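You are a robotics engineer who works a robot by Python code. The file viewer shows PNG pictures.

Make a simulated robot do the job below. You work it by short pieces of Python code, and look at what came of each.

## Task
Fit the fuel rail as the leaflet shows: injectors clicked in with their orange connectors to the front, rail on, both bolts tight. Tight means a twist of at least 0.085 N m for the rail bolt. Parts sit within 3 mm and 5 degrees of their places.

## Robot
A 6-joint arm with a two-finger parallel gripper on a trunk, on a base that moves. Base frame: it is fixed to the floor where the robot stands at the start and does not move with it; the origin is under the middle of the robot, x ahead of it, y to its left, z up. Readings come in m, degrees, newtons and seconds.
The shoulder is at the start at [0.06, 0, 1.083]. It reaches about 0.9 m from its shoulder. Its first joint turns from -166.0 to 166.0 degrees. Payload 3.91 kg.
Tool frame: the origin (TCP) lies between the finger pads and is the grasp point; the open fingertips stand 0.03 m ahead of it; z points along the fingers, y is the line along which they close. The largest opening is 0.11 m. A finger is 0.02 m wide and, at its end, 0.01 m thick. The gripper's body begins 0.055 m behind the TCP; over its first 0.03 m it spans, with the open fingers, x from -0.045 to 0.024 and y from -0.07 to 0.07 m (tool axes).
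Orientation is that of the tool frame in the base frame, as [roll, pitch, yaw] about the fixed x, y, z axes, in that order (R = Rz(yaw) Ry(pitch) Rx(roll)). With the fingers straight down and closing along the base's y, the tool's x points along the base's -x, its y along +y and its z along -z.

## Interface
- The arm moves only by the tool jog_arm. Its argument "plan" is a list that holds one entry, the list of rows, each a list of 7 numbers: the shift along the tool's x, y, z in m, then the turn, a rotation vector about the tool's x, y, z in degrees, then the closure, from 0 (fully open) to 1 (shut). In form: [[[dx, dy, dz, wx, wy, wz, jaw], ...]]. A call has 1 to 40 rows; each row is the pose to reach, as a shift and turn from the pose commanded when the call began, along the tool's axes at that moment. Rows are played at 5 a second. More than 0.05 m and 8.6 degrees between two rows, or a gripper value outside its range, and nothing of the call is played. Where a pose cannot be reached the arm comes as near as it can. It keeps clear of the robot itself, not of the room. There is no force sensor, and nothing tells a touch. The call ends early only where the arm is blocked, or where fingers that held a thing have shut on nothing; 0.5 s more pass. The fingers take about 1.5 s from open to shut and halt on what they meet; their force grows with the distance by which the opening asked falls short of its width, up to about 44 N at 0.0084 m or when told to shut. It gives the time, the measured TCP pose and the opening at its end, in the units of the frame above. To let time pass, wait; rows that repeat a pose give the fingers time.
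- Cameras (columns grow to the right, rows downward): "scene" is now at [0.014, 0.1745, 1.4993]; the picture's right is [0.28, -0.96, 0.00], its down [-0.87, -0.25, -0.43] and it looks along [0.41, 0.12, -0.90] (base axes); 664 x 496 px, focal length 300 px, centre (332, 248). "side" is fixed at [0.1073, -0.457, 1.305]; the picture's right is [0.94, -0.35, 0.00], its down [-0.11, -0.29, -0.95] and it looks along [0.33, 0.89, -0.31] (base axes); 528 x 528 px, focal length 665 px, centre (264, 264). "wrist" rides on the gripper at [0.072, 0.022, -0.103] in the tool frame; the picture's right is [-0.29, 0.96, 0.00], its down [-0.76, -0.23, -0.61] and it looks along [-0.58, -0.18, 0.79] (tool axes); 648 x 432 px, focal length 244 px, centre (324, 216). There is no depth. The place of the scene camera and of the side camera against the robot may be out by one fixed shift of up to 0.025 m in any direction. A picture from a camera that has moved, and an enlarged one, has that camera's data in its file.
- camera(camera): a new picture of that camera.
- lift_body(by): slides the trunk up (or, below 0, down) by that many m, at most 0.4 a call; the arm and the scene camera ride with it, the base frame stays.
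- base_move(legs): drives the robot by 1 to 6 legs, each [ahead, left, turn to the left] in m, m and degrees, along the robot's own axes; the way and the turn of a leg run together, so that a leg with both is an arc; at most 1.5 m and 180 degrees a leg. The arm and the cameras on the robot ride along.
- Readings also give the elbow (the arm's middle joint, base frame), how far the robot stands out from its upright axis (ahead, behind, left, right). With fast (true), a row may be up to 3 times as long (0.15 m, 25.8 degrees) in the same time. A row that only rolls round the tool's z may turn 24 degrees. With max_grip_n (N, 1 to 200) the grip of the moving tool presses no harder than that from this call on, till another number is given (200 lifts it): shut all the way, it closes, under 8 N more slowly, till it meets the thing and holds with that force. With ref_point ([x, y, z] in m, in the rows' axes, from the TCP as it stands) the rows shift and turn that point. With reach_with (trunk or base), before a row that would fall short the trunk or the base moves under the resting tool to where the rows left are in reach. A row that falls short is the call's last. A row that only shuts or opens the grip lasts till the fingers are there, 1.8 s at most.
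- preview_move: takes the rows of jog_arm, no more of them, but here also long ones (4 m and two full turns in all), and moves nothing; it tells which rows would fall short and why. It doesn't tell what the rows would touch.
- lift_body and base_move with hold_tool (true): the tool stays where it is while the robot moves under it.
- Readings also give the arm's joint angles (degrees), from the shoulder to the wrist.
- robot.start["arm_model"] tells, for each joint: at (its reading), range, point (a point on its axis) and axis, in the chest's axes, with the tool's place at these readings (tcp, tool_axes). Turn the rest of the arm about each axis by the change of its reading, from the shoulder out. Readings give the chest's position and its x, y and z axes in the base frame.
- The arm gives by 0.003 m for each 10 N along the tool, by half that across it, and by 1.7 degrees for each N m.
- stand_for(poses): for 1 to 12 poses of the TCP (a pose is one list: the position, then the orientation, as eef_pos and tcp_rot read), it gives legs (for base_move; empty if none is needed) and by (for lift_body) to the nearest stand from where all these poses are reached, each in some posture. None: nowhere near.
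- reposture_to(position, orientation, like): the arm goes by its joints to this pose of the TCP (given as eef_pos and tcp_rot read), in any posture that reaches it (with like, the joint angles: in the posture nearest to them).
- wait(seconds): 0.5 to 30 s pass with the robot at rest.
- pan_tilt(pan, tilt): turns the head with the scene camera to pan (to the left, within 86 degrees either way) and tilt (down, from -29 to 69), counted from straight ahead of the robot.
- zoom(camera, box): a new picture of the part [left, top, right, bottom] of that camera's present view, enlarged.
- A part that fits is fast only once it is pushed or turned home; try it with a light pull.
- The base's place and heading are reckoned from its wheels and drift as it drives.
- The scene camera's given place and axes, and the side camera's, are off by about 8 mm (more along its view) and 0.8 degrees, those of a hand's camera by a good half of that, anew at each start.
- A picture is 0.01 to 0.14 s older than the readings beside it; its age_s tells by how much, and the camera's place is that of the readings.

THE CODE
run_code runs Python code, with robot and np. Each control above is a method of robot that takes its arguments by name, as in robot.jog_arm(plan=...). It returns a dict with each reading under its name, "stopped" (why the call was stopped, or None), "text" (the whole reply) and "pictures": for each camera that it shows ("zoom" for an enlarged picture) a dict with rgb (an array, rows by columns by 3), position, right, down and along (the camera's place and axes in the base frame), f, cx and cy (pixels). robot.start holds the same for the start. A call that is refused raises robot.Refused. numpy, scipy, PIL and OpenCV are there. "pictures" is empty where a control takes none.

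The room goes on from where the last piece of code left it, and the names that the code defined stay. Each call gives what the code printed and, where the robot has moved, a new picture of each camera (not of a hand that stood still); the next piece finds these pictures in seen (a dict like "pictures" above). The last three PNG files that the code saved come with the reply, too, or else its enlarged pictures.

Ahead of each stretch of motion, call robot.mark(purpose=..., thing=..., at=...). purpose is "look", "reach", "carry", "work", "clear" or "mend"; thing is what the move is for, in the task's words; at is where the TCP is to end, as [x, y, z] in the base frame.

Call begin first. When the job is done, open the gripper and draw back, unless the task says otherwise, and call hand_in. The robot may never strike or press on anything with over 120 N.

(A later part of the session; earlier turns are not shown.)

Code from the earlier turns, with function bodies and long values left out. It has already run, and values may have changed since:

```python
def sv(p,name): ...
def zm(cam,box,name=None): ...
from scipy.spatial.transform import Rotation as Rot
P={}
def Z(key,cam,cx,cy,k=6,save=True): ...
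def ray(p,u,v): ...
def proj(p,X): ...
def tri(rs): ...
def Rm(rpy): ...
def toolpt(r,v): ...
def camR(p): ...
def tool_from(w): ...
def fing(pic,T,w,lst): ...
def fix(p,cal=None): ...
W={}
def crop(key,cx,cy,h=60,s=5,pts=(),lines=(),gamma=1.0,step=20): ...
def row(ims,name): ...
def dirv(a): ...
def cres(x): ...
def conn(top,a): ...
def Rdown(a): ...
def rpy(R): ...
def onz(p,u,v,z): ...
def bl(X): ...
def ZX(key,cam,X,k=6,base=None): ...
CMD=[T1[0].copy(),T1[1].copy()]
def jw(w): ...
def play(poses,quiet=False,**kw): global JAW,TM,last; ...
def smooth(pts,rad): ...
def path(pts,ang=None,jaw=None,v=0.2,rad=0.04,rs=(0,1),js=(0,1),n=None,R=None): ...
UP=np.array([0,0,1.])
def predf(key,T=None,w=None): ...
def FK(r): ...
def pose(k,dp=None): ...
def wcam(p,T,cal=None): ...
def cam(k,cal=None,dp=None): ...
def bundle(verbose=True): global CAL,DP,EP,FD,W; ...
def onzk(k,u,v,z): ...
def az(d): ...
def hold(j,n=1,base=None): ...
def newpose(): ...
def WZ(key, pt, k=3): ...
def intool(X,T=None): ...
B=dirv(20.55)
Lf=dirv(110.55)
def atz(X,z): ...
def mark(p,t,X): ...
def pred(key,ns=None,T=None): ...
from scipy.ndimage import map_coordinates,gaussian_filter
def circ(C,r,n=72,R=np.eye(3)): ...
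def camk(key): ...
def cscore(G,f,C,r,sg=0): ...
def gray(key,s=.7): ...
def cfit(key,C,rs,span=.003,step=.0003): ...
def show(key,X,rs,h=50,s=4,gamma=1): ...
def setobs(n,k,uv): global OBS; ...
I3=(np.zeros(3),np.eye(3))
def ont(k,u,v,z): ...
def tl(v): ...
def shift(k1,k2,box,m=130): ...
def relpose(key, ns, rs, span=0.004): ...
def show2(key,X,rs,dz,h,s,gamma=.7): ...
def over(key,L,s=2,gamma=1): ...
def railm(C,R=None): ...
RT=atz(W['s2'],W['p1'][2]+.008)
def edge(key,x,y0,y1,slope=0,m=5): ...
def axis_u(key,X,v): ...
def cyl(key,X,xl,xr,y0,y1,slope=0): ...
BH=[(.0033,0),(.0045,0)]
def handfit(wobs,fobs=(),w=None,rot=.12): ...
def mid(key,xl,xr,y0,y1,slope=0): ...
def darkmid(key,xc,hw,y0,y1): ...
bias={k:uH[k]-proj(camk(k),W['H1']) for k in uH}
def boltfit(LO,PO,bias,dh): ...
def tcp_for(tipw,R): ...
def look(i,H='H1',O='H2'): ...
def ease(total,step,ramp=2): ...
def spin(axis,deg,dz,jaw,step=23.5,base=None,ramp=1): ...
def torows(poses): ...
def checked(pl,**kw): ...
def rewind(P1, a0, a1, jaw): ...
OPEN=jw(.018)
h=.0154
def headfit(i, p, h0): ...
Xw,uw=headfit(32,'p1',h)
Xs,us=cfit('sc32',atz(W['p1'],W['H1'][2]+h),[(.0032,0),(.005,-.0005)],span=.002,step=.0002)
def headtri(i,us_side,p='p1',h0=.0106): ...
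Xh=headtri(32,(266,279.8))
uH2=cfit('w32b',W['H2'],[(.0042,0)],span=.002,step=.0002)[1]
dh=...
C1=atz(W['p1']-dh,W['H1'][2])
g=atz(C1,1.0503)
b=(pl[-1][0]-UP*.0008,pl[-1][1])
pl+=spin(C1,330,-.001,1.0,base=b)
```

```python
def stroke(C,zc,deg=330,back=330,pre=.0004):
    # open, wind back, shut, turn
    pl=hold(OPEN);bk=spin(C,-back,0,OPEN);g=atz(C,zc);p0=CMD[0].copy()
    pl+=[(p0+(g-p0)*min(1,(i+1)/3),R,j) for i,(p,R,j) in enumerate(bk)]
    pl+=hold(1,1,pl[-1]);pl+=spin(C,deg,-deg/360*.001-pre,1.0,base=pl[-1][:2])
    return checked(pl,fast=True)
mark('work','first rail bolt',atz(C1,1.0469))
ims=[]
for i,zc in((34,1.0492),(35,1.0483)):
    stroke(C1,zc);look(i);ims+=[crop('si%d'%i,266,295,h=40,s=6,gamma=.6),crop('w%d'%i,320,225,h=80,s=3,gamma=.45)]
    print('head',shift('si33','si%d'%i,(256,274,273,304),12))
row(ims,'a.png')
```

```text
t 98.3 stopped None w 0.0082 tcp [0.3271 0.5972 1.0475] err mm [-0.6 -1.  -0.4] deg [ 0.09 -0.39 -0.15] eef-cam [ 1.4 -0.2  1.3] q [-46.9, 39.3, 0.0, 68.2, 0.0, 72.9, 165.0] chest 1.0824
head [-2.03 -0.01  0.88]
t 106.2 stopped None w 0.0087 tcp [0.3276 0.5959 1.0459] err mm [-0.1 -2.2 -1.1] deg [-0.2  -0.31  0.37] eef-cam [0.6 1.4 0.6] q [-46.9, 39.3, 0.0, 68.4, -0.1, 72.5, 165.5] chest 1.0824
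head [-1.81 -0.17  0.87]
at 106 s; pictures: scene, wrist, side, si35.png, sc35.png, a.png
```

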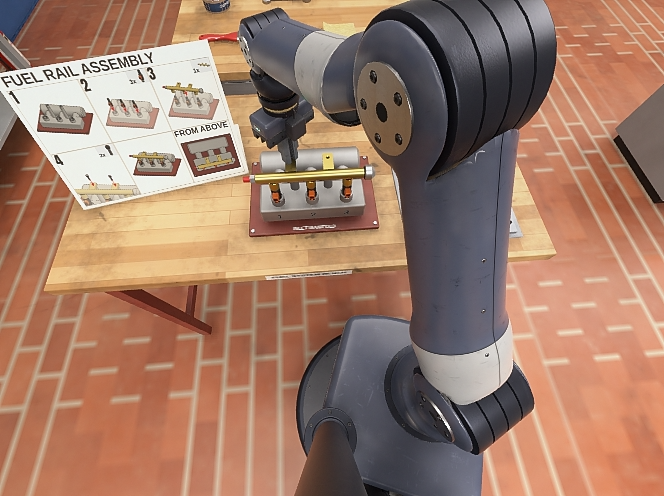

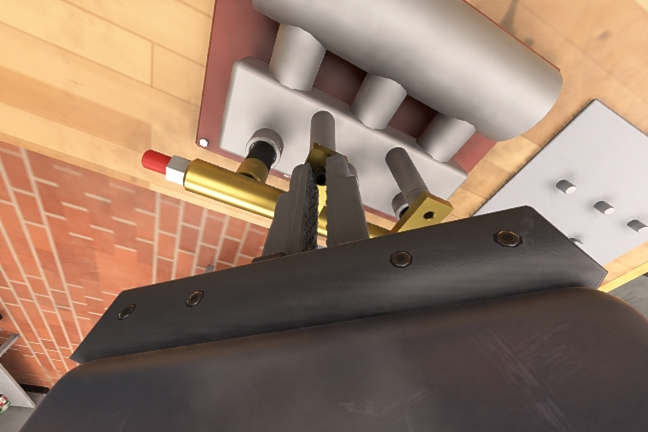

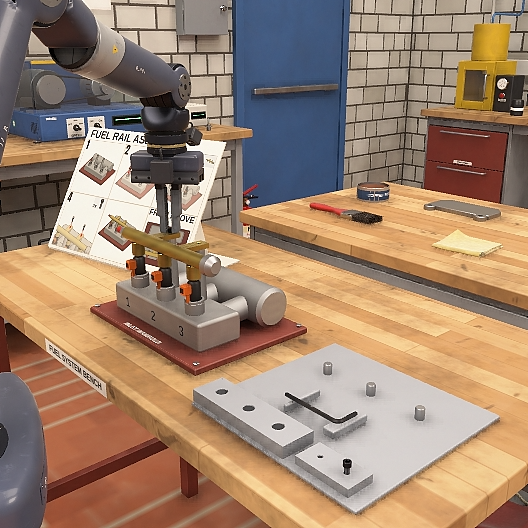

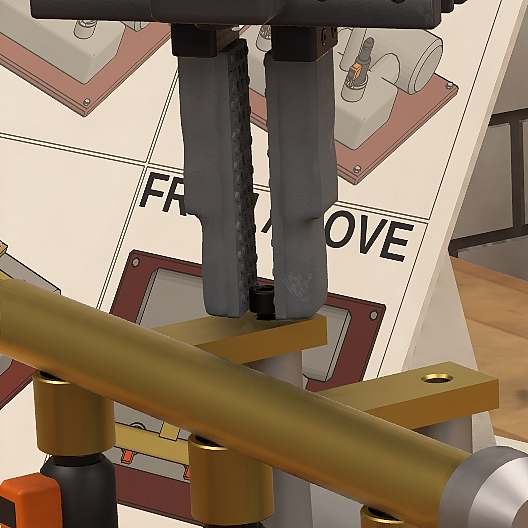

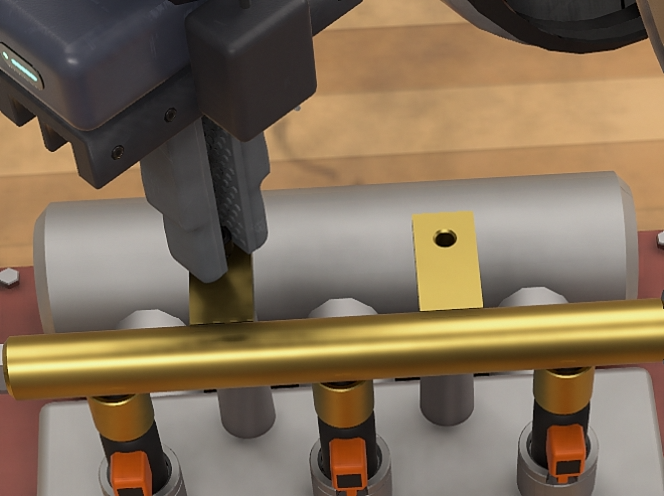

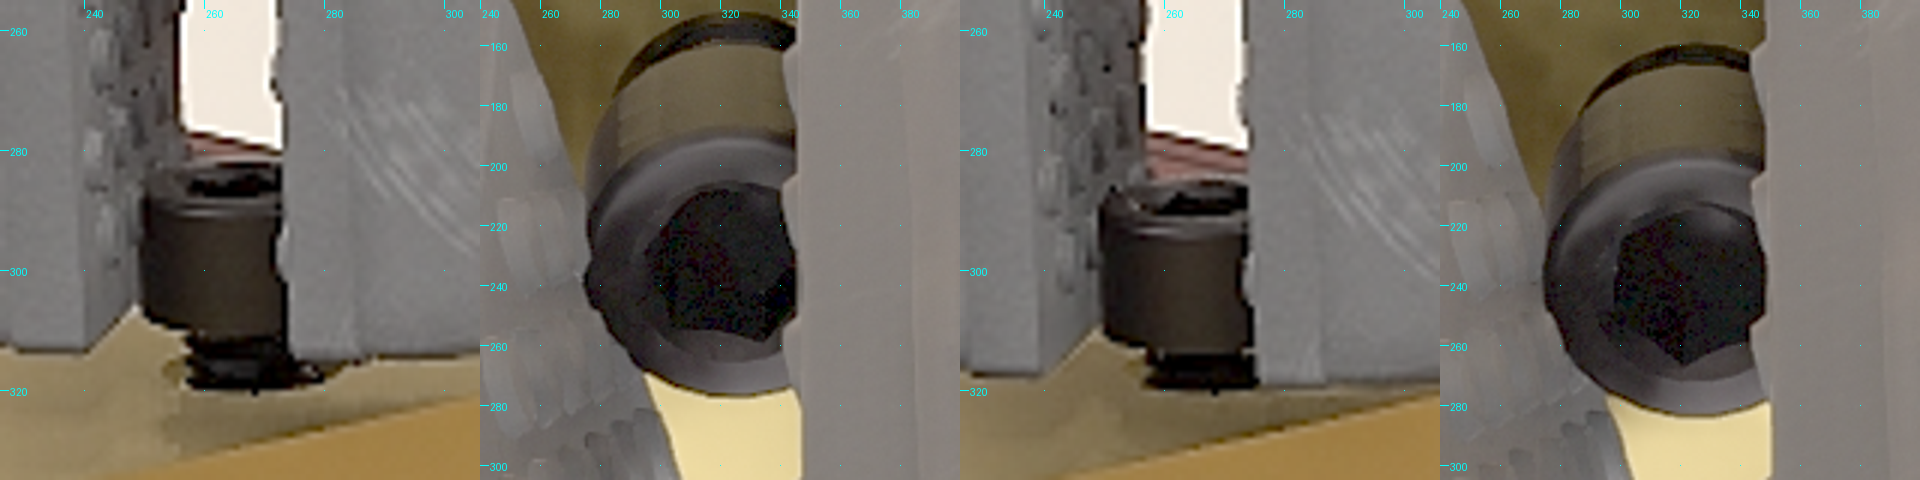

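```python
mark('work','first rail bolt',atz(C1,1.0466))
stroke(C1,1.0478,pre=.0003);i=36;look(i);pred('si36',['H1'])
def hexang(key,z=.0255):
    # centre of the head and the angle of its hexagon in the tool frame
    f=wcam(P[key],I3);G=gaussian_filter(np.sqrt(P[key]['rgb'].astype(float).mean(2)/255)*255,1.0)
    g=np.arange(-.002,.002,.0001);c_=max(((x,y) for x in g for y in g[10:31]),key=lambda d:cscore(G,f,np.array([*d,z]),.0032)+cscore(G,f,np.array([*d,z+.0005]),.00495))
    C=np.array([*c_,z])
    def pts(a,s=1):
        t=np.radians(np.arange(100,261,2.));r_=.00262/np.cos((t-np.radians(a))%(np.pi/3)-np.pi/6);return np.c_[r_*s*np.cos(t),r_*s*np.sin(t),(.0032-r_)]+C
    smp=lambda q:map_coordinates(G,[q[:,1]-.5,q[:,0]-.5],order=1)
    A=np.arange(0,60,1.);S=[np.abs(smp(proj(f,pts(a,1.06)))-smp(proj(f,pts(a,.94)))).mean() for a in A];a=A[np.argmax(S)]
    return a,(C*1e3).round(2),crop(key,*proj(f,C),h=60,s=4,gamma=.45,lines=[proj(f,pts(a))])
ims=[]
for k in('w33','w34','w35','w36'):
    a,C,im=hexang(k);print(k,a,C);ims.append(im)
row(ims,'b.png')
X=atz(W['p1'],W['H1'][2])
row([show2('si36',X,[(.005,0),(.005,.006)],.003,30,10,.6),crop('si36',268,306,h=30,s=10,gamma=.6)],'a.png')
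WZ('w36b',intool(W['H2']),k=6)
```

```text
t 113.8 stopped None w 0.0083 tcp [0.3276 0.5959 1.0459] err mm [-0.1 -2.2 -0.7] deg [ 0.02 -0.48 -0.01] eef-cam [ 1.7  3.5 -0.3] q [-46.8, 39.4, 0.0, 68.4, 0.0, 72.5, 165.0] chest 1.0824
si36 {'H1': (269.0, 316.8)}
  fingers {(1, 1): (290.6, 304.9), (-1, 1): (272.7, 323.6), (1, -1): (256.5, 303.6), (-1, -1): (238.1, 322.2)}
w33 25.0 [-0.8 -0.1 25.5]
w34 59.0 [ 0.1  0.  25.5]
w35 27.0 [-0.6 -0.3 25.5]
w36 53.0 [-0.7 -0.4 25.5]
at 114 s; pictures: scene, wrist, side, b.png, a.png, w36b.png
```

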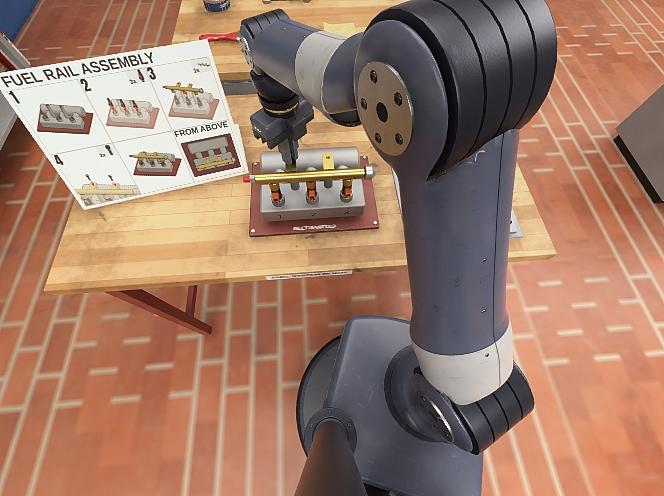

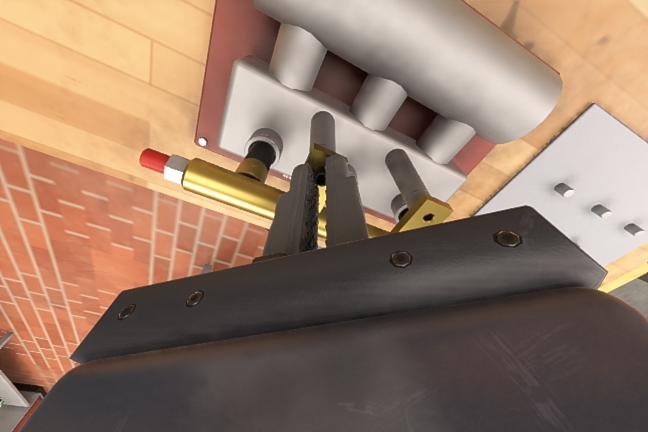

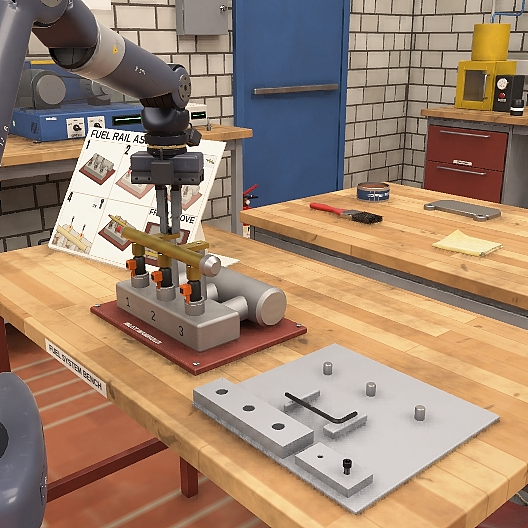

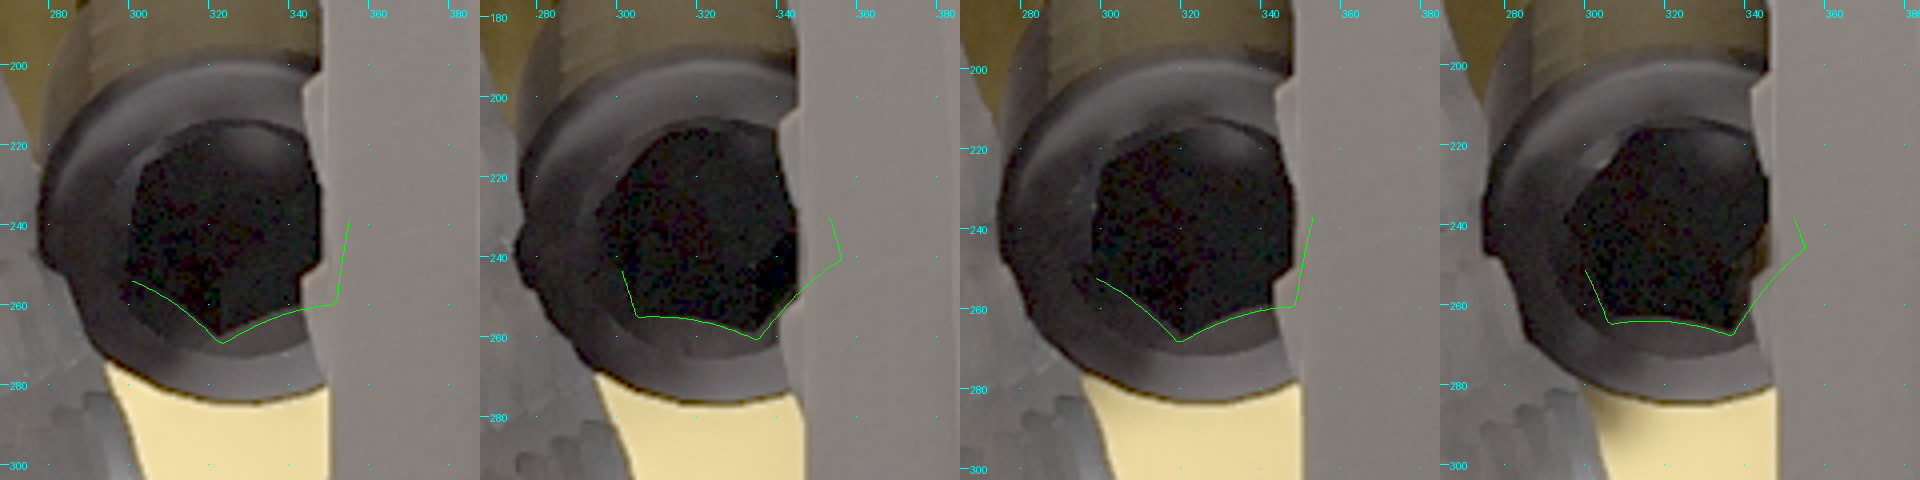

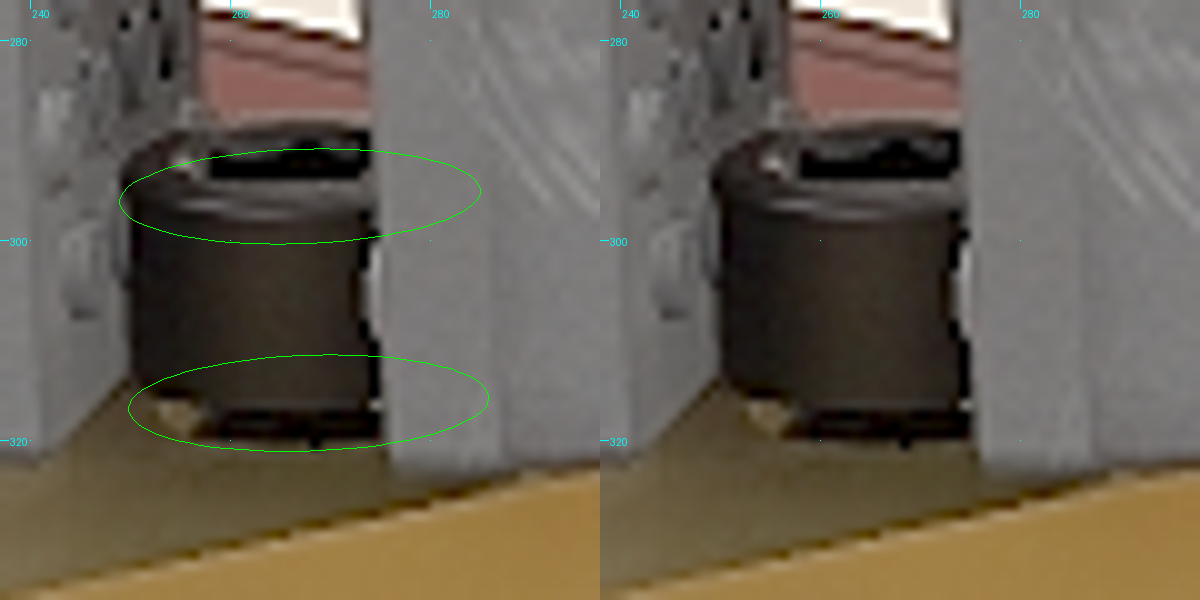

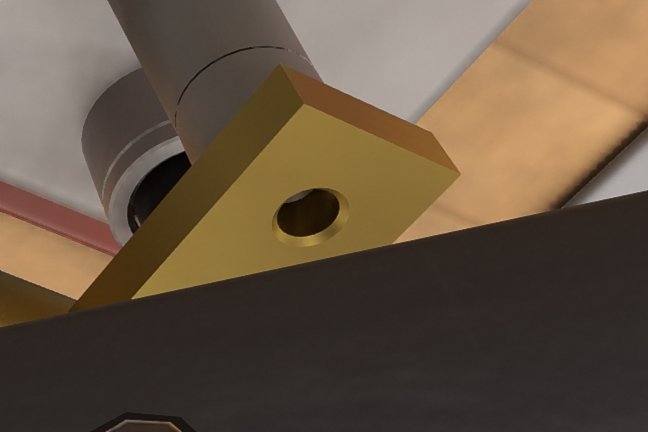

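```python
def holecheck(i,H='H2',p='p2'):
    b=shift('sc29','sc%d'%i,(420,385,480,430),8)[:2];f0=camk('sc29');f1=camk('sc%d'%i);Xb=W['p2']-UP*.075
    b=b+[P['sc%d'%i]['cx']-P['sc29']['cx'],P['sc%d'%i]['cy']-P['sc29']['cy']]-(proj(f1,Xb)-proj(f0,Xb))+bias['sc29']
    X,e=tri([ray(camk('si%d'%i),*cfit('si%d'%i,W[H],[(.0042,0)],span=.0012,step=.0002)[1]),ray(f1,*(cfit('sc%d'%i,W[H],[(.0042,0)],span=.0012,step=.0002)[1]-b))]);print(i,H,((X-W[p])@np.array([B,Lf,UP]).T*1e3).round(2),b.round(2));return X
for i in(29,32,36): holecheck(i)
for k in('w29b','w32b','w36b'):
    Xp,_=cfit(k,W['p2']-UP*.016,[(.0089,0)],span=.003,step=.0002);Xh,_=cfit(k,W['H2'],[(.0042,0)],span=.003,step=.0002);print(k,((Xh-Xp)@np.array([B,Lf,UP]).T*1e3).round(2))
row([crop('w32b',305,208,h=45,s=8,gamma=.6),crop('w29b',310,205,h=45,s=8,gamma=.6)],'a.png')
```

```text
29 H2 [ 0.04 -0.54  7.91] [ 0.5  -0.19]
32 H2 [0.41 0.05 7.9 ] [ 0.02 -0.27]
36 H2 [0.41 0.07 7.89] [ 0.23 -0.24]
w29b [ 0.21 -0.32 23.94]
w32b [ 0.9   0.81 23.94]
w36b [ 0.73  0.94 23.94]
at 114 s; pictures: a.png
```

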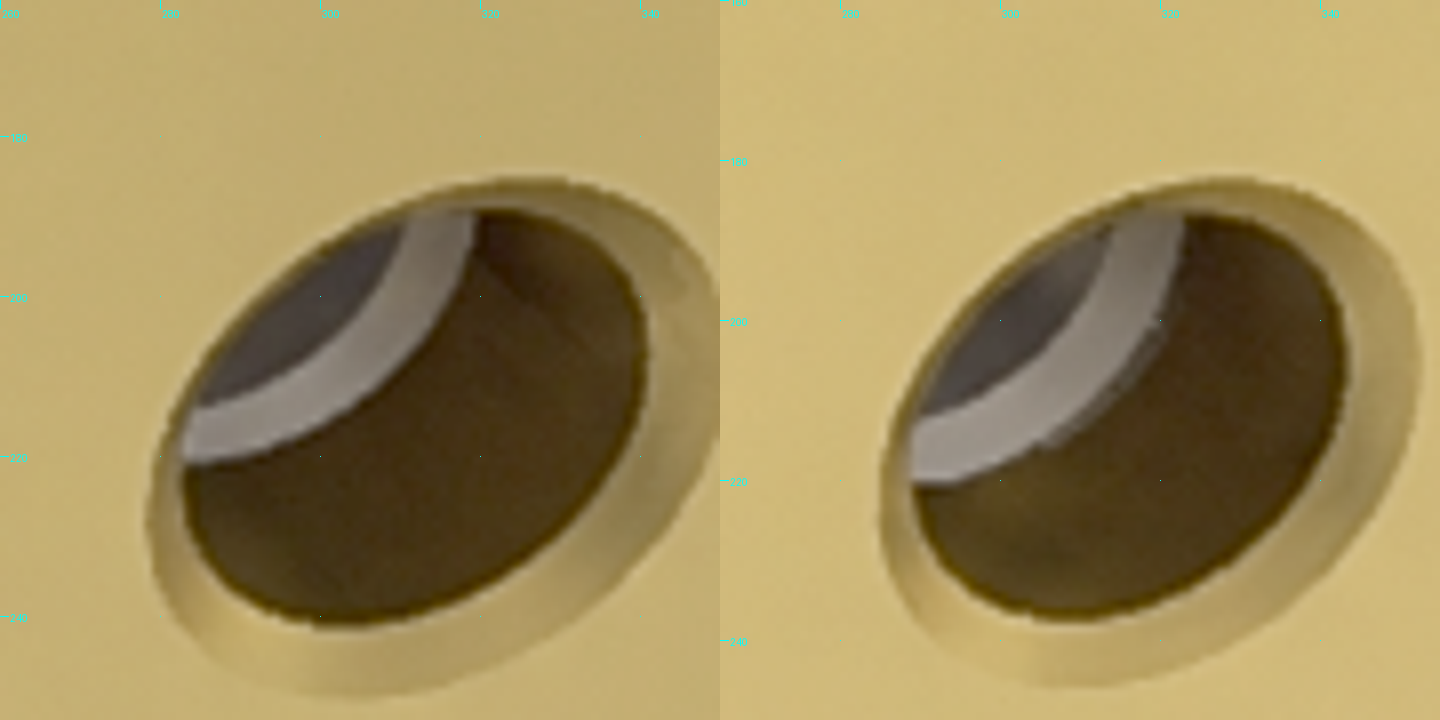

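```python
def apath(pts,a0,a1,jaw=None,n=20,rad=.045,rs=(0,1),js=(0,1)):
    pl=path(pts,jaw=jaw,n=n,rad=rad,js=js);t=np.arange(1,n+1)/n;u=np.clip((t-rs[0])/(rs[1]-rs[0]),0,1);u=.5*u+.5*(3*u**2-2*u**3)
    print('max step',np.abs(np.diff(np.r_[0,u])).max()*abs(a1-a0))
    return [(p,Rdown(a0+(a1-a0)*q),j) for (p,_,j),q in zip(pl,u)]
mark('clear','first rail bolt',CMD[0]);play(hold(jw(.024)),quiet=True)
look(37)
GB=atz(W['b2'],.9155)+[.0012,.0026,0]
mark('reach','second rail bolt',GB)
checked(apath([atz(CMD[0],1.115),atz(GB,1.03),GB+UP*.004],62,322,n=21,rs=(.08,.88)),fast=True)
WZ('w38',[0,0,.03],k=6);ZX('si38','side',W['b2']+UP*.01);ZX('sc38','scene',W['b2']+UP*.01);pred('w38',['b2']);pred('si38',['b2']);pred('sc38',['b2'])
X2,u2=cfit('w38',W['b2']+[.0012,.0026,0],[(.0032,0),(.005,-.0005)],span=.003,step=.0002);print(u2,(X2-W['b2'])*1e3,intool(X2)*1e3)
row([show('w38',X2,BH,h=60,s=4,gamma=.5),crop('si38',320,290,h=40,s=6,gamma=.7),crop('sc38',*proj(camk('sc38'),W['b2']),h=60,s=4,gamma=.7)],'a.png')
```

```text
max step 19.30251187776702
t 119.4 stopped None w 0.0245 tcp [0.3974 0.0792 0.919 ] err mm [-0.6 -1.7 -0.5] deg [-0.21 -0.36 -0.2 ] eef-cam [-0.6  2.2  0.6] q [18.2, 41.5, 0.0, 91.4, 0.0, 47.4, -160.2] chest 1.0834
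w38 {'b2': (351.8, 207.8)}
  fingers {(1, 1): (429.6, 89.1), (-1, 1): (477.9, 264.3), (1, -1): (168.0, 162.7), (-1, -1): (234.3, 327.1)}
si38 {'b2': (259.3, 311.2)}
  fingers {(1, 1): (299.0, 359.6), (-1, 1): (190.8, 339.6), (1, -1): (324.0, 277.2), (-1, -1): (219.1, 258.4)}
sc38 {'b2': (318.7, 260.6)}
  fingers {(1, 1): (351.9, 268.7), (-1, 1): (320.2, 293.3), (1, -1): (300.9, 223.9), (-1, -1): (269.2, 247.9)}
[353.42262266 218.05892508] [-0.77572412  0.816453    0.        ] [-0.45883068  2.62183144 28.7       ]
at 119 s; pictures: scene, wrist, side, si38.png, sc38.png, a.png
```

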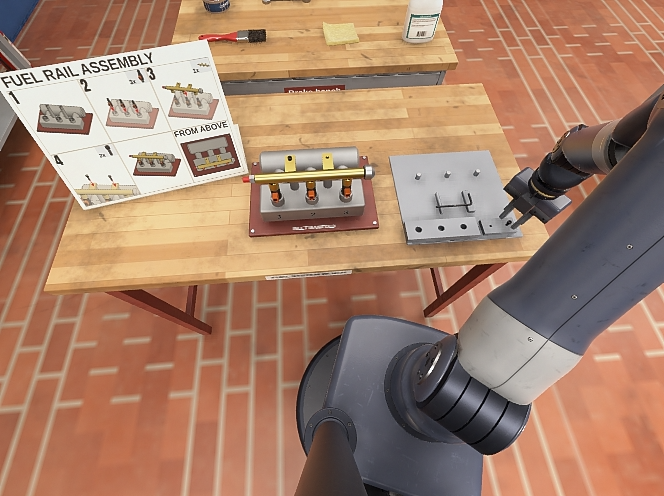

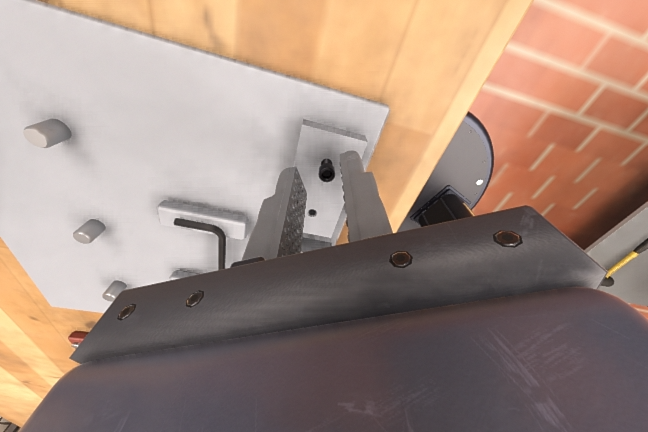

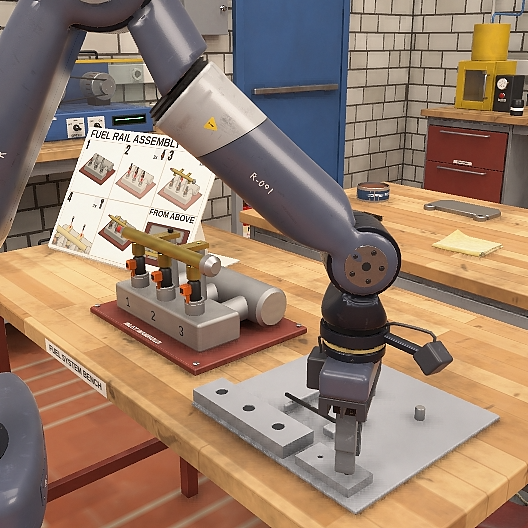

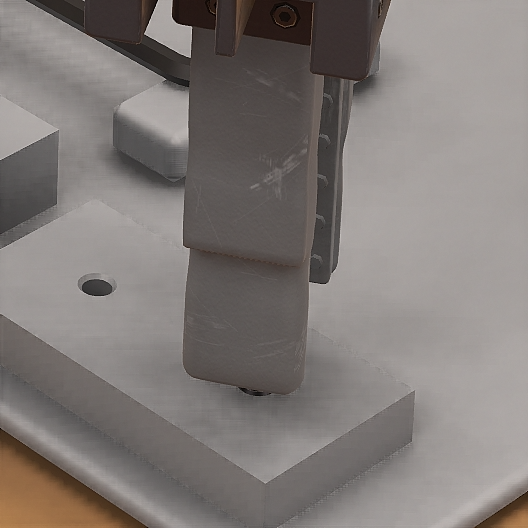

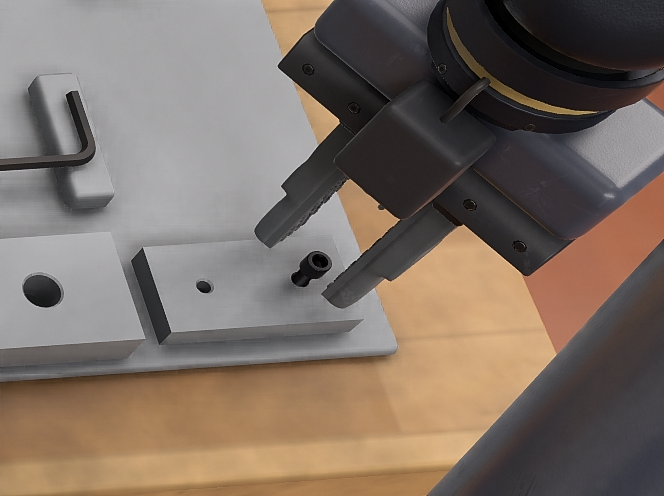

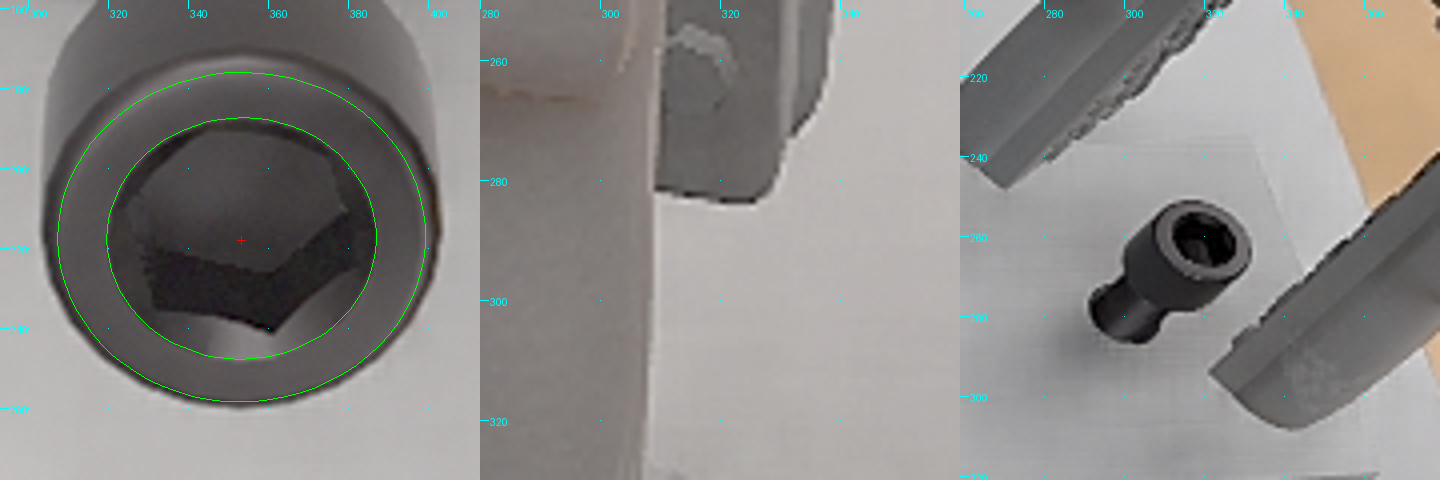

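```python
d=handfit([('w38',W['b2'],u2)],[('si38',1,-1,327.5,284),('sc38',-1,1,321,293.5),('sc38',-1,-1,270.3,248)]);print(intool(W['b2']-d)*1e3)
GB=atz(W['b2'],.9152)-d
mark('reach','second rail bolt',GB)
play(path([GB],n=3))
WZ('w39',[0,0,.03],k=6);X2,u2=cfit('w39',W['b2']-d,[(.0032,0),(.005,-.0005)],span=.002,step=.0002);e=intool(X2);print(u2,e*1e3)
pl=[]
if np.abs(e[:2]).max()>.0004: pl=path([tl([e[0],e[1],0])],n=2)
pl+=hold(1,1,pl[-1] if pl else None)
play(pl,max_grip_n=7.5)
WZ('w40',[0,0,.03],k=6);ZX('sc40','scene',W['b2']+UP*.01)
a,C,im=hexang('w40',.0245);print(a,C)
row([crop('w39',320,205,h=100,s=3,gamma=.5),crop('w40',320,205,h=100,s=3,gamma=.5,lines=[proj(wcam(P['w40'],I3),circ(np.array([0,0,z]),r_)) for z,r_ in((.0245,.0032),(.04,.003))]),crop('sc40',*proj(camk('sc40'),W['b2']),h=50,s=6,gamma=.7)],'a.png')
```

```text
actual-cmd [ 0.5  -0.57 -0.94] BL [ 0.3 -0.7 -0.9] [-0.02 -0.02  0.01] [-0.6  0.8  0.1 -1.2 -0.6  0.3 -0.8  0.4  0.2 -0.2 -0.3 -0.2 -0.1  0.1]
[-0.09022732  2.64772719 27.75697939]
t 120.9 stopped None w 0.0245 tcp [0.3953 0.0779 0.9147] err mm [-0.9 -1.  -1.5] deg [-0.16 -0.27 -0.11] eef-cam [0.1 2.4 2.7] q [18.5, 41.6, 0.0, 91.8, 0.0, 46.8, -160.4] chest 1.0834
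[322.17342372 230.8352635 ] [ 1.28437405e+00 -2.79497818e-03  2.44000000e+01]
t 123.0 stopped None w 0.0087 tcp [0.3967 0.0773 0.9166] err mm [-0.6 -0.8  0.5] deg [-0.12 -0.06 -0.21] eef-cam [0.3 0.9 0.6] q [18.6, 41.7, 0.0, 91.7, 0.1, 46.7, -160.6] chest 1.0834
59.0 [-0.4 -0.1 24.5]
at 123 s; pictures: scene, wrist, side, w40.png, sc40.png, a.png
```

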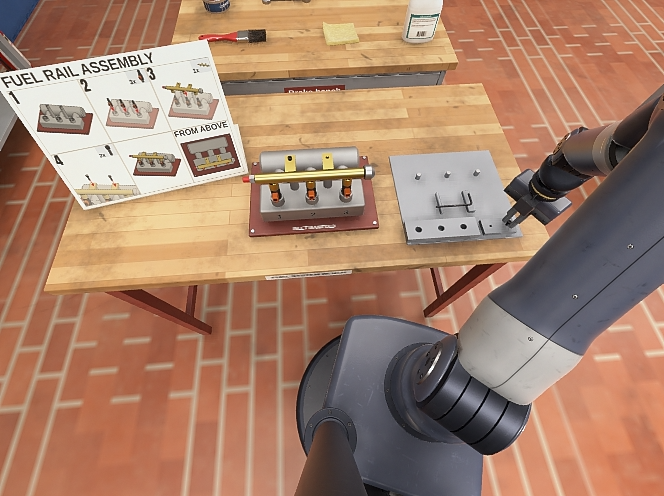

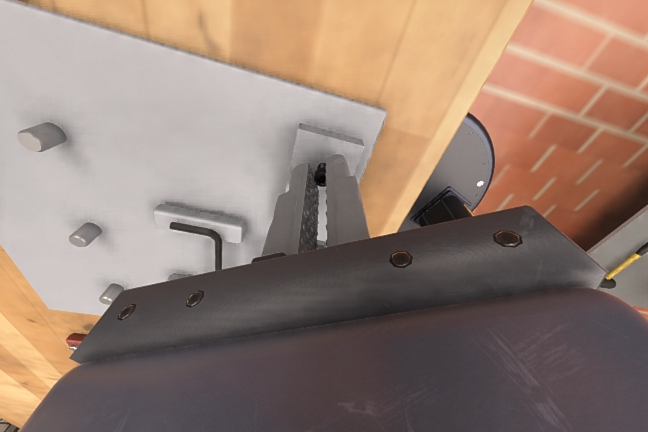

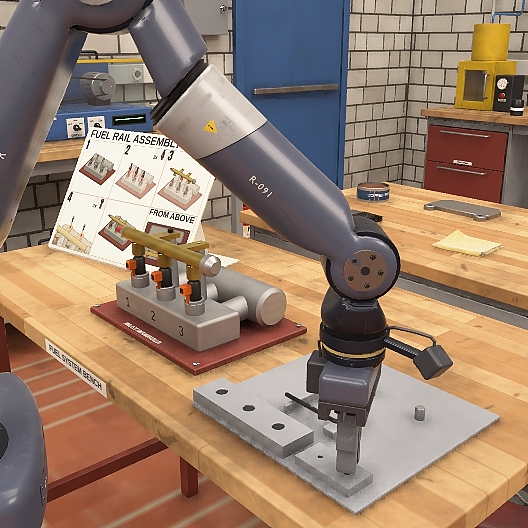

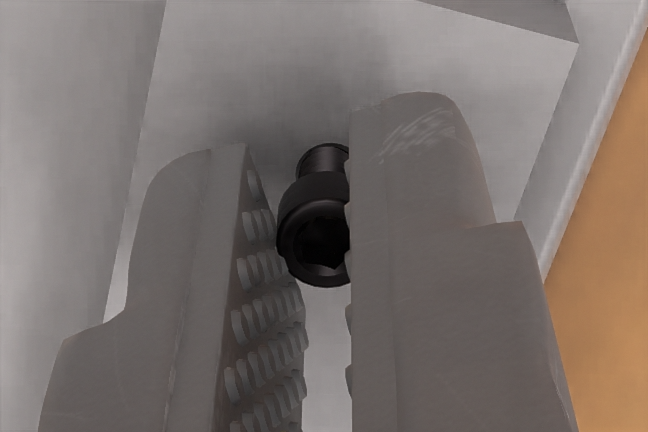

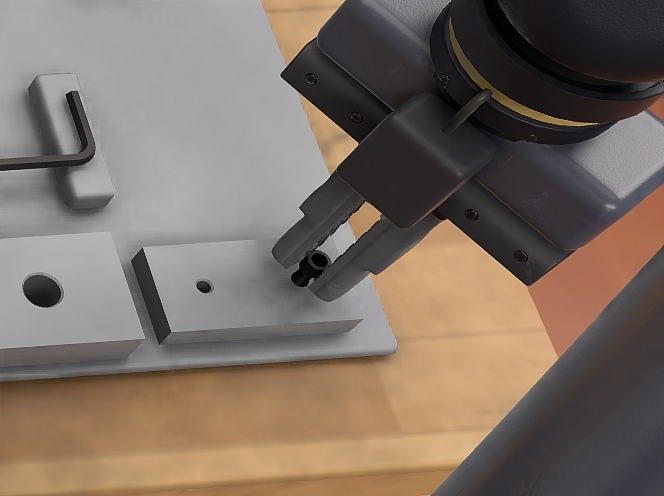

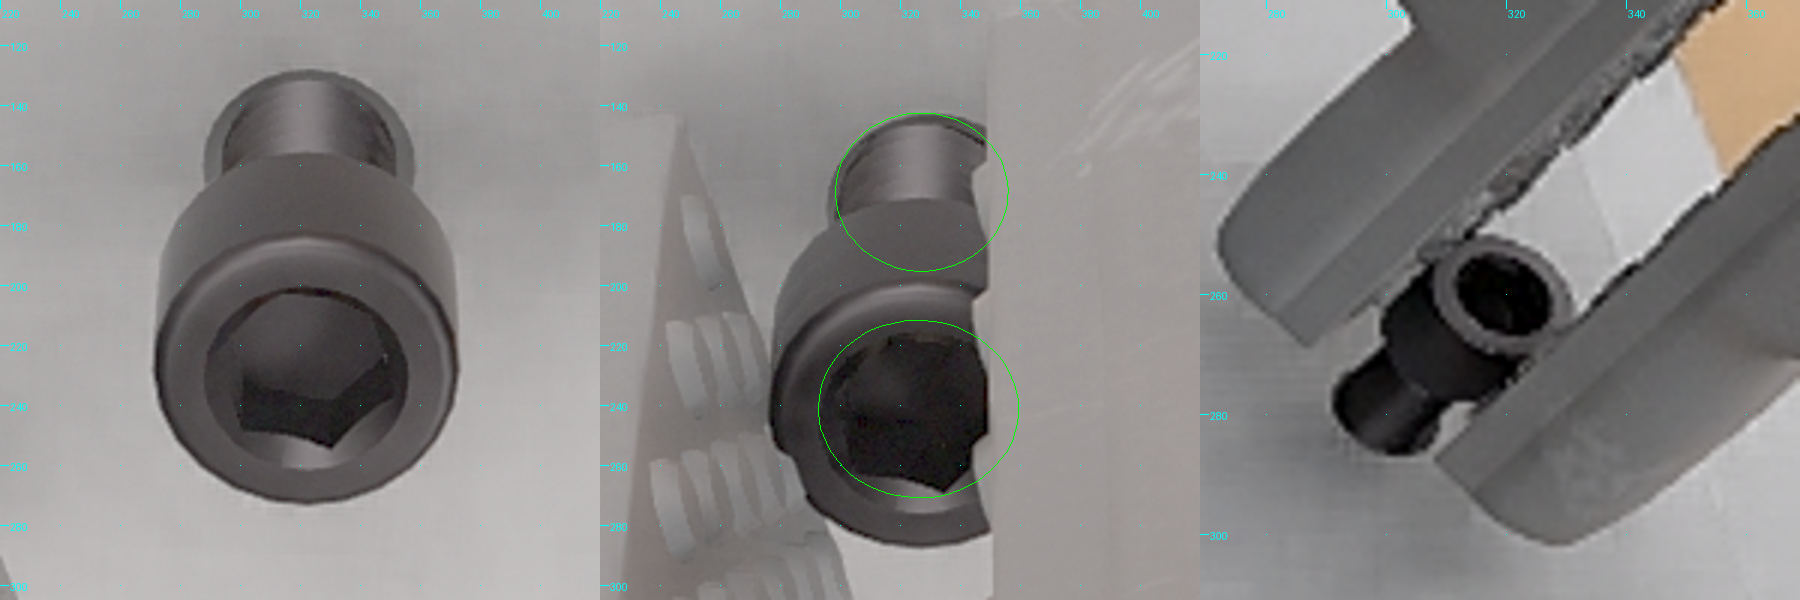

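```python
W['H2']=holecheck(36)
HV=atz(W['p2'],1.070)
mark('carry','second rail bolt',atz(HV,1.051))
checked(path([atz(CMD[0],1.06),atz(HV-Lf*.16-B*.04,1.11),atz(HV,1.105),HV],ang=384,v=.22,rad=.07,rs=(.1,.92)),max_grip_n=200)
WZ('w41',[0,0,.03],k=6);ZX('si41','side',W['H2']+UP*.015);ZX('sc41','scene',RT+UP*.02+B*.02)
for k in('w41','si41','sc41'): pred(k,['H1','H2'])
print('in hand',shift('w40','w41',(278,170,345,285),20))
BM=[(.005,0),(.005,-.006),(.003,-.015),(.003,-.0245)]
X=atz(W['H2'],1.070-.0245)
row([show2('si41',X,BM+[(.004,1.0156-X[2])],-.016,60,6,.6),show2('sc41',X,BM+[(.004,1.0156-X[2])],-.016,51,7,.6),crop('w41',320,175,h=120,s=3,gamma=.5)],'a.png')
```

```text
36 H2 [0.41 0.07 7.89] [ 0.23 -0.24]
t 128.2 stopped None w 0.0086 tcp [0.357  0.5223 1.0704] err mm [ 0.4 -1.1  0.4] deg [ 0.14 -0.33 -0.  ] eef-cam [ 1. -1.  0.] q [-38.3, 33.4, 0.0, 73.5, 0.3, 73.3, -165.6] chest 1.0822
w41 {'H2': (326.7, 108.1)}
  fingers {(1, 1): (348.0, 112.1), (-1, 1): (402.0, 283.8), (1, -1): (246.0, 140.7), (-1, -1): (307.0, 308.3)}
si41 {'H1': (95.0, 256.8), 'H2': (263.1, 318.6)}
  fingers {(1, 1): (300.3, 226.8), (-1, 1): (242.9, 240.4), (1, -1): (275.7, 219.5), (-1, -1): (218.4, 233.0)}
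sc41 {'H1': (222.0, 251.4), 'H2': (445.6, 238.3)}
  fingers {(1, 1): (456.1, 166.3), (-1, 1): (463.7, 208.8), (1, -1): (427.0, 169.3), (-1, -1): (434.3, 211.9)}
in hand [0.43 0.3  0.71]
at 128 s; pictures: scene, wrist, side, w41.png, si41.png, sc41.png
```

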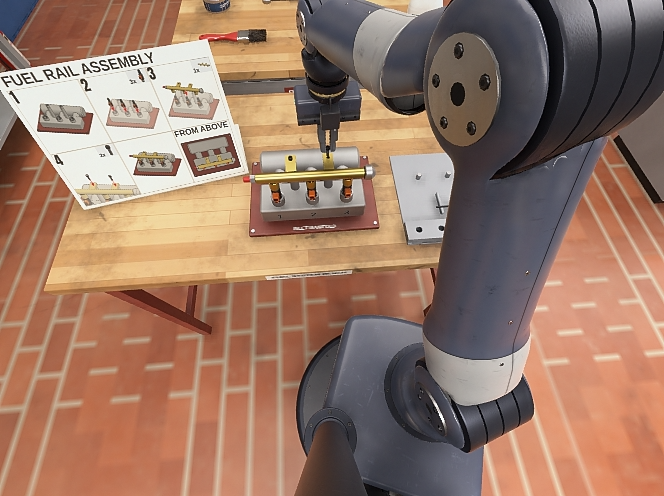

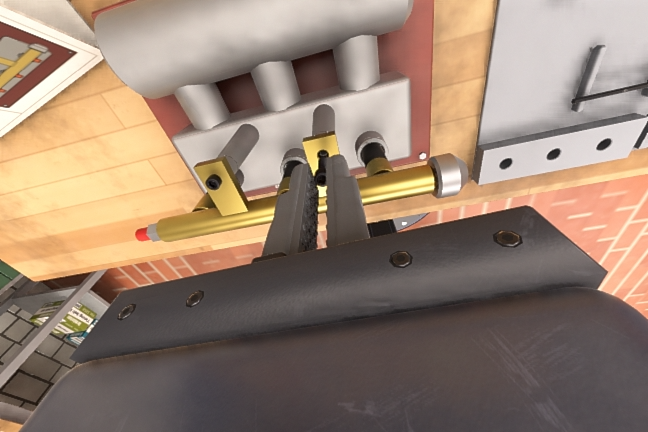

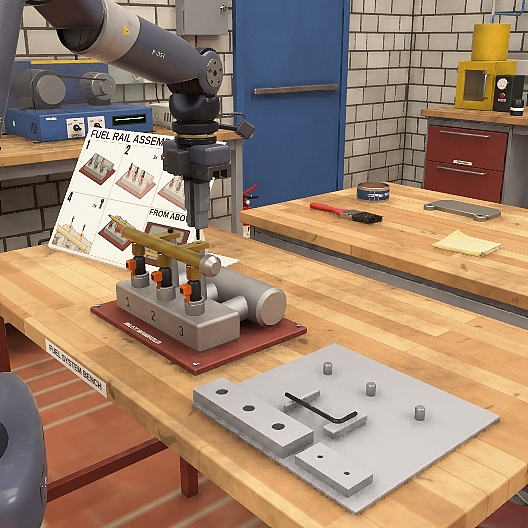

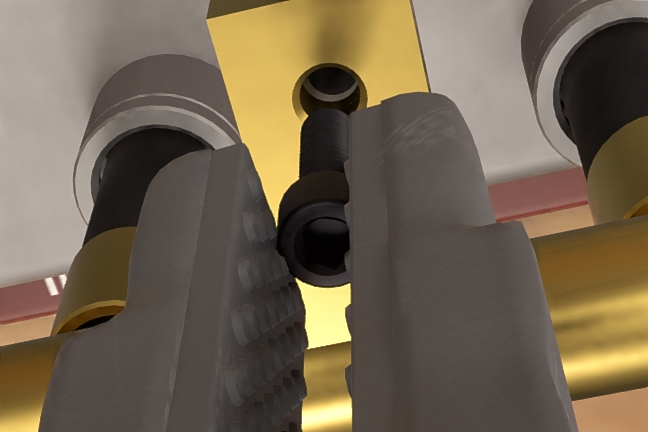

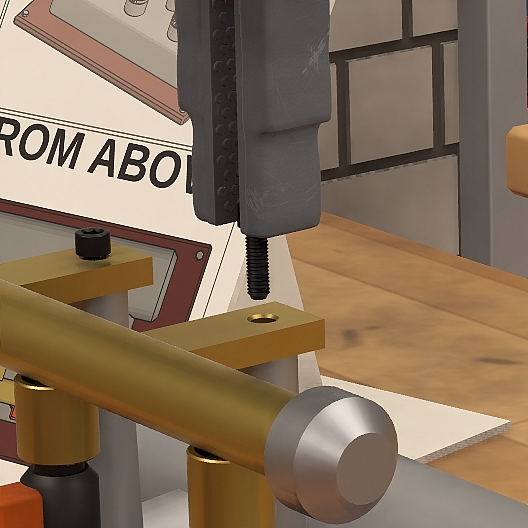

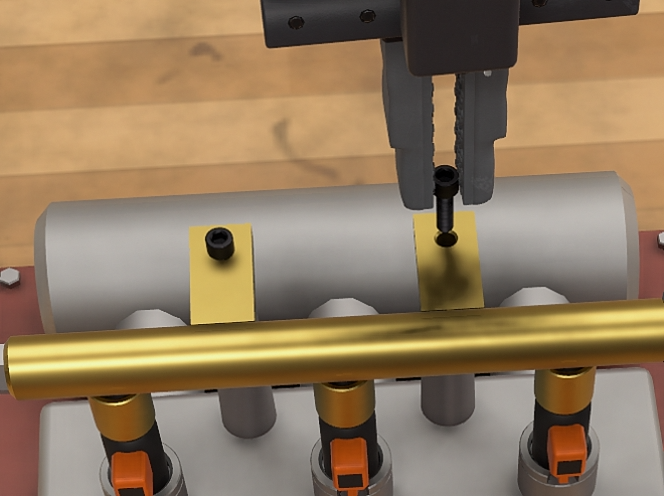

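```python
LO=[('si41',darkmid('si41',258,11,243,250)),('si41',darkmid('si41',259,11,283,290)),('sc41',darkmid('sc41',445,8.5,212,215)),('sc41',darkmid('sc41',445,8.5,221,224))]
print(LO)
uH={k:cfit(k,W['H2'],[(.0042,0)],span=.0008,step=.0002)[1] for k in('si41','sc41')};bias2={k:uH[k]-proj(camk(k),W['H2']) for k in uH};print(bias2)
dh=handfit([('w41',W['H2'],cfit('w41',W['H2'],[(.0042,0)],span=.002,step=.0002)[1])],[('si41',-1,1,240.5,233.5),('si41',-1,-1,216,226.5)])
top,tip=boltfit(LO,[('sc41',0,(446,175.5)),('si41',1,(258.8,297.7)),('w41',0,(325.8,246))],bias2,dh)
print((bl(top)-bl(W['H2']))*1e3,(bl(tip)-bl(W['H2']))*1e3)
row([show2('si41',X,BM+[(.004,1.0156-X[2])],-.016,60,6,.6),show2('sc41',X,BM+[(.004,1.0156-X[2])],-.016,51,7,.6)],'a.png')
```

```text
[('si41', (256.8647411638152, 246.5)), ('si41', (258.411562540295, 286.5)), ('sc41', (444.989302355184, 213.5)), ('sc41', (445.00583717357915, 222.5))]
{'si41': array([-0.14262249, -0.02322607]), 'sc41': array([ 0.51549755, -0.13508663])}
actual-cmd [-0.43  0.33  1.73] BL [-0.3  0.5  1.7] [-0.01  0.01  0.  ] [ 0.2 -0.4  0.3  0.3  0.3 -0.1 -0.1  0.1  0.6 -0.1  0.1  0. ]
[-0.1  0.  -0.2  0.1 -2.5 -0.3  0.1 -0.   1.5 -0.2] in tool top [-5.00e-01 -1.00e-02  2.46e+01] tip [-1.900e-01  3.000e-02  5.038e+01]
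[-1.2  0.4 31.6] [-0.9  0.4  5.8]
at 128 s; pictures: a.png
```

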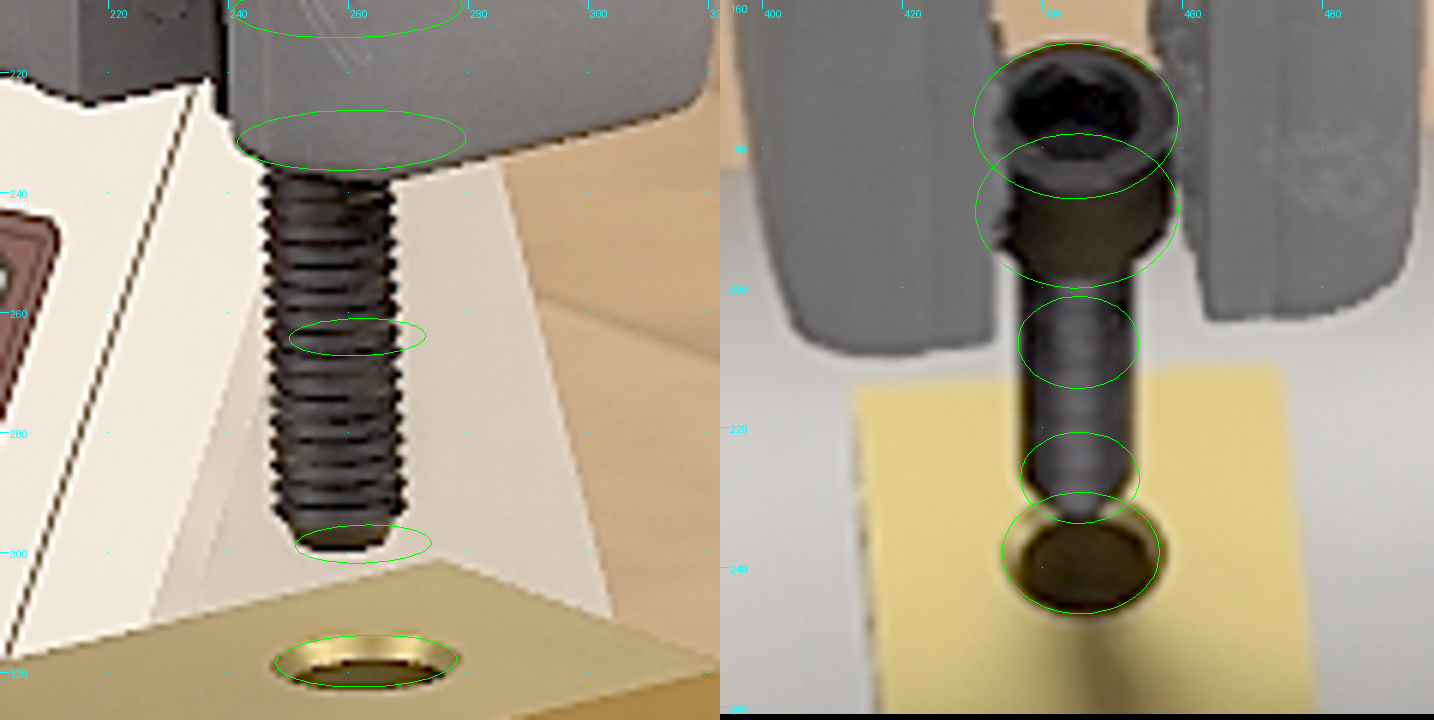

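```python
g=CMD[0]+B*.0008-Lf*.0004-UP*.0212
mark('carry','second rail bolt',g)
play(path([g+UP*.0185,g],rad=.002,n=9))
look(42,'H2');pred('si42',['H2']);pred('sc42',['H2']);print('in hand',shift('w41','w42',(278,170,345,285),20))
Xs,us=cfit('sc42',atz(W['p2'],W['H1'][2]+.0106),[(.0032,0),(.005,-.0005)],span=.002,step=.0002);print((bl(Xs)-bl(W['p2']))*1e3)
```

```text
t 130.1 stopped None w 0.0085 tcp [0.3571 0.5223 1.0498] err mm [-0.5 -1.   1. ] deg [ 0.15 -0.3  -0.02] eef-cam [ 2.5  1.5 -0.1] q [-38.3, 34.8, 0.0, 75.2, 0.3, 70.1, -165.6] chest 1.0823
si42 {'H2': (263.1, 318.6)}
  fingers {(1, 1): (305.4, 303.4), (-1, 1): (248.4, 317.9), (1, -1): (281.2, 295.8), (-1, -1): (224.3, 310.1)}
sc42 {'H2': (445.5, 238.4)}
  fingers {(1, 1): (457.0, 208.7), (-1, 1): (464.4, 250.5), (1, -1): (429.1, 211.6), (-1, -1): (436.1, 253.4)}
in hand [-1.18 -1.93  0.45]
[ 0.4 -0.1 18.6]
at 130 s; pictures: scene, wrist, side, si42.png, sc42.png, a.png
```

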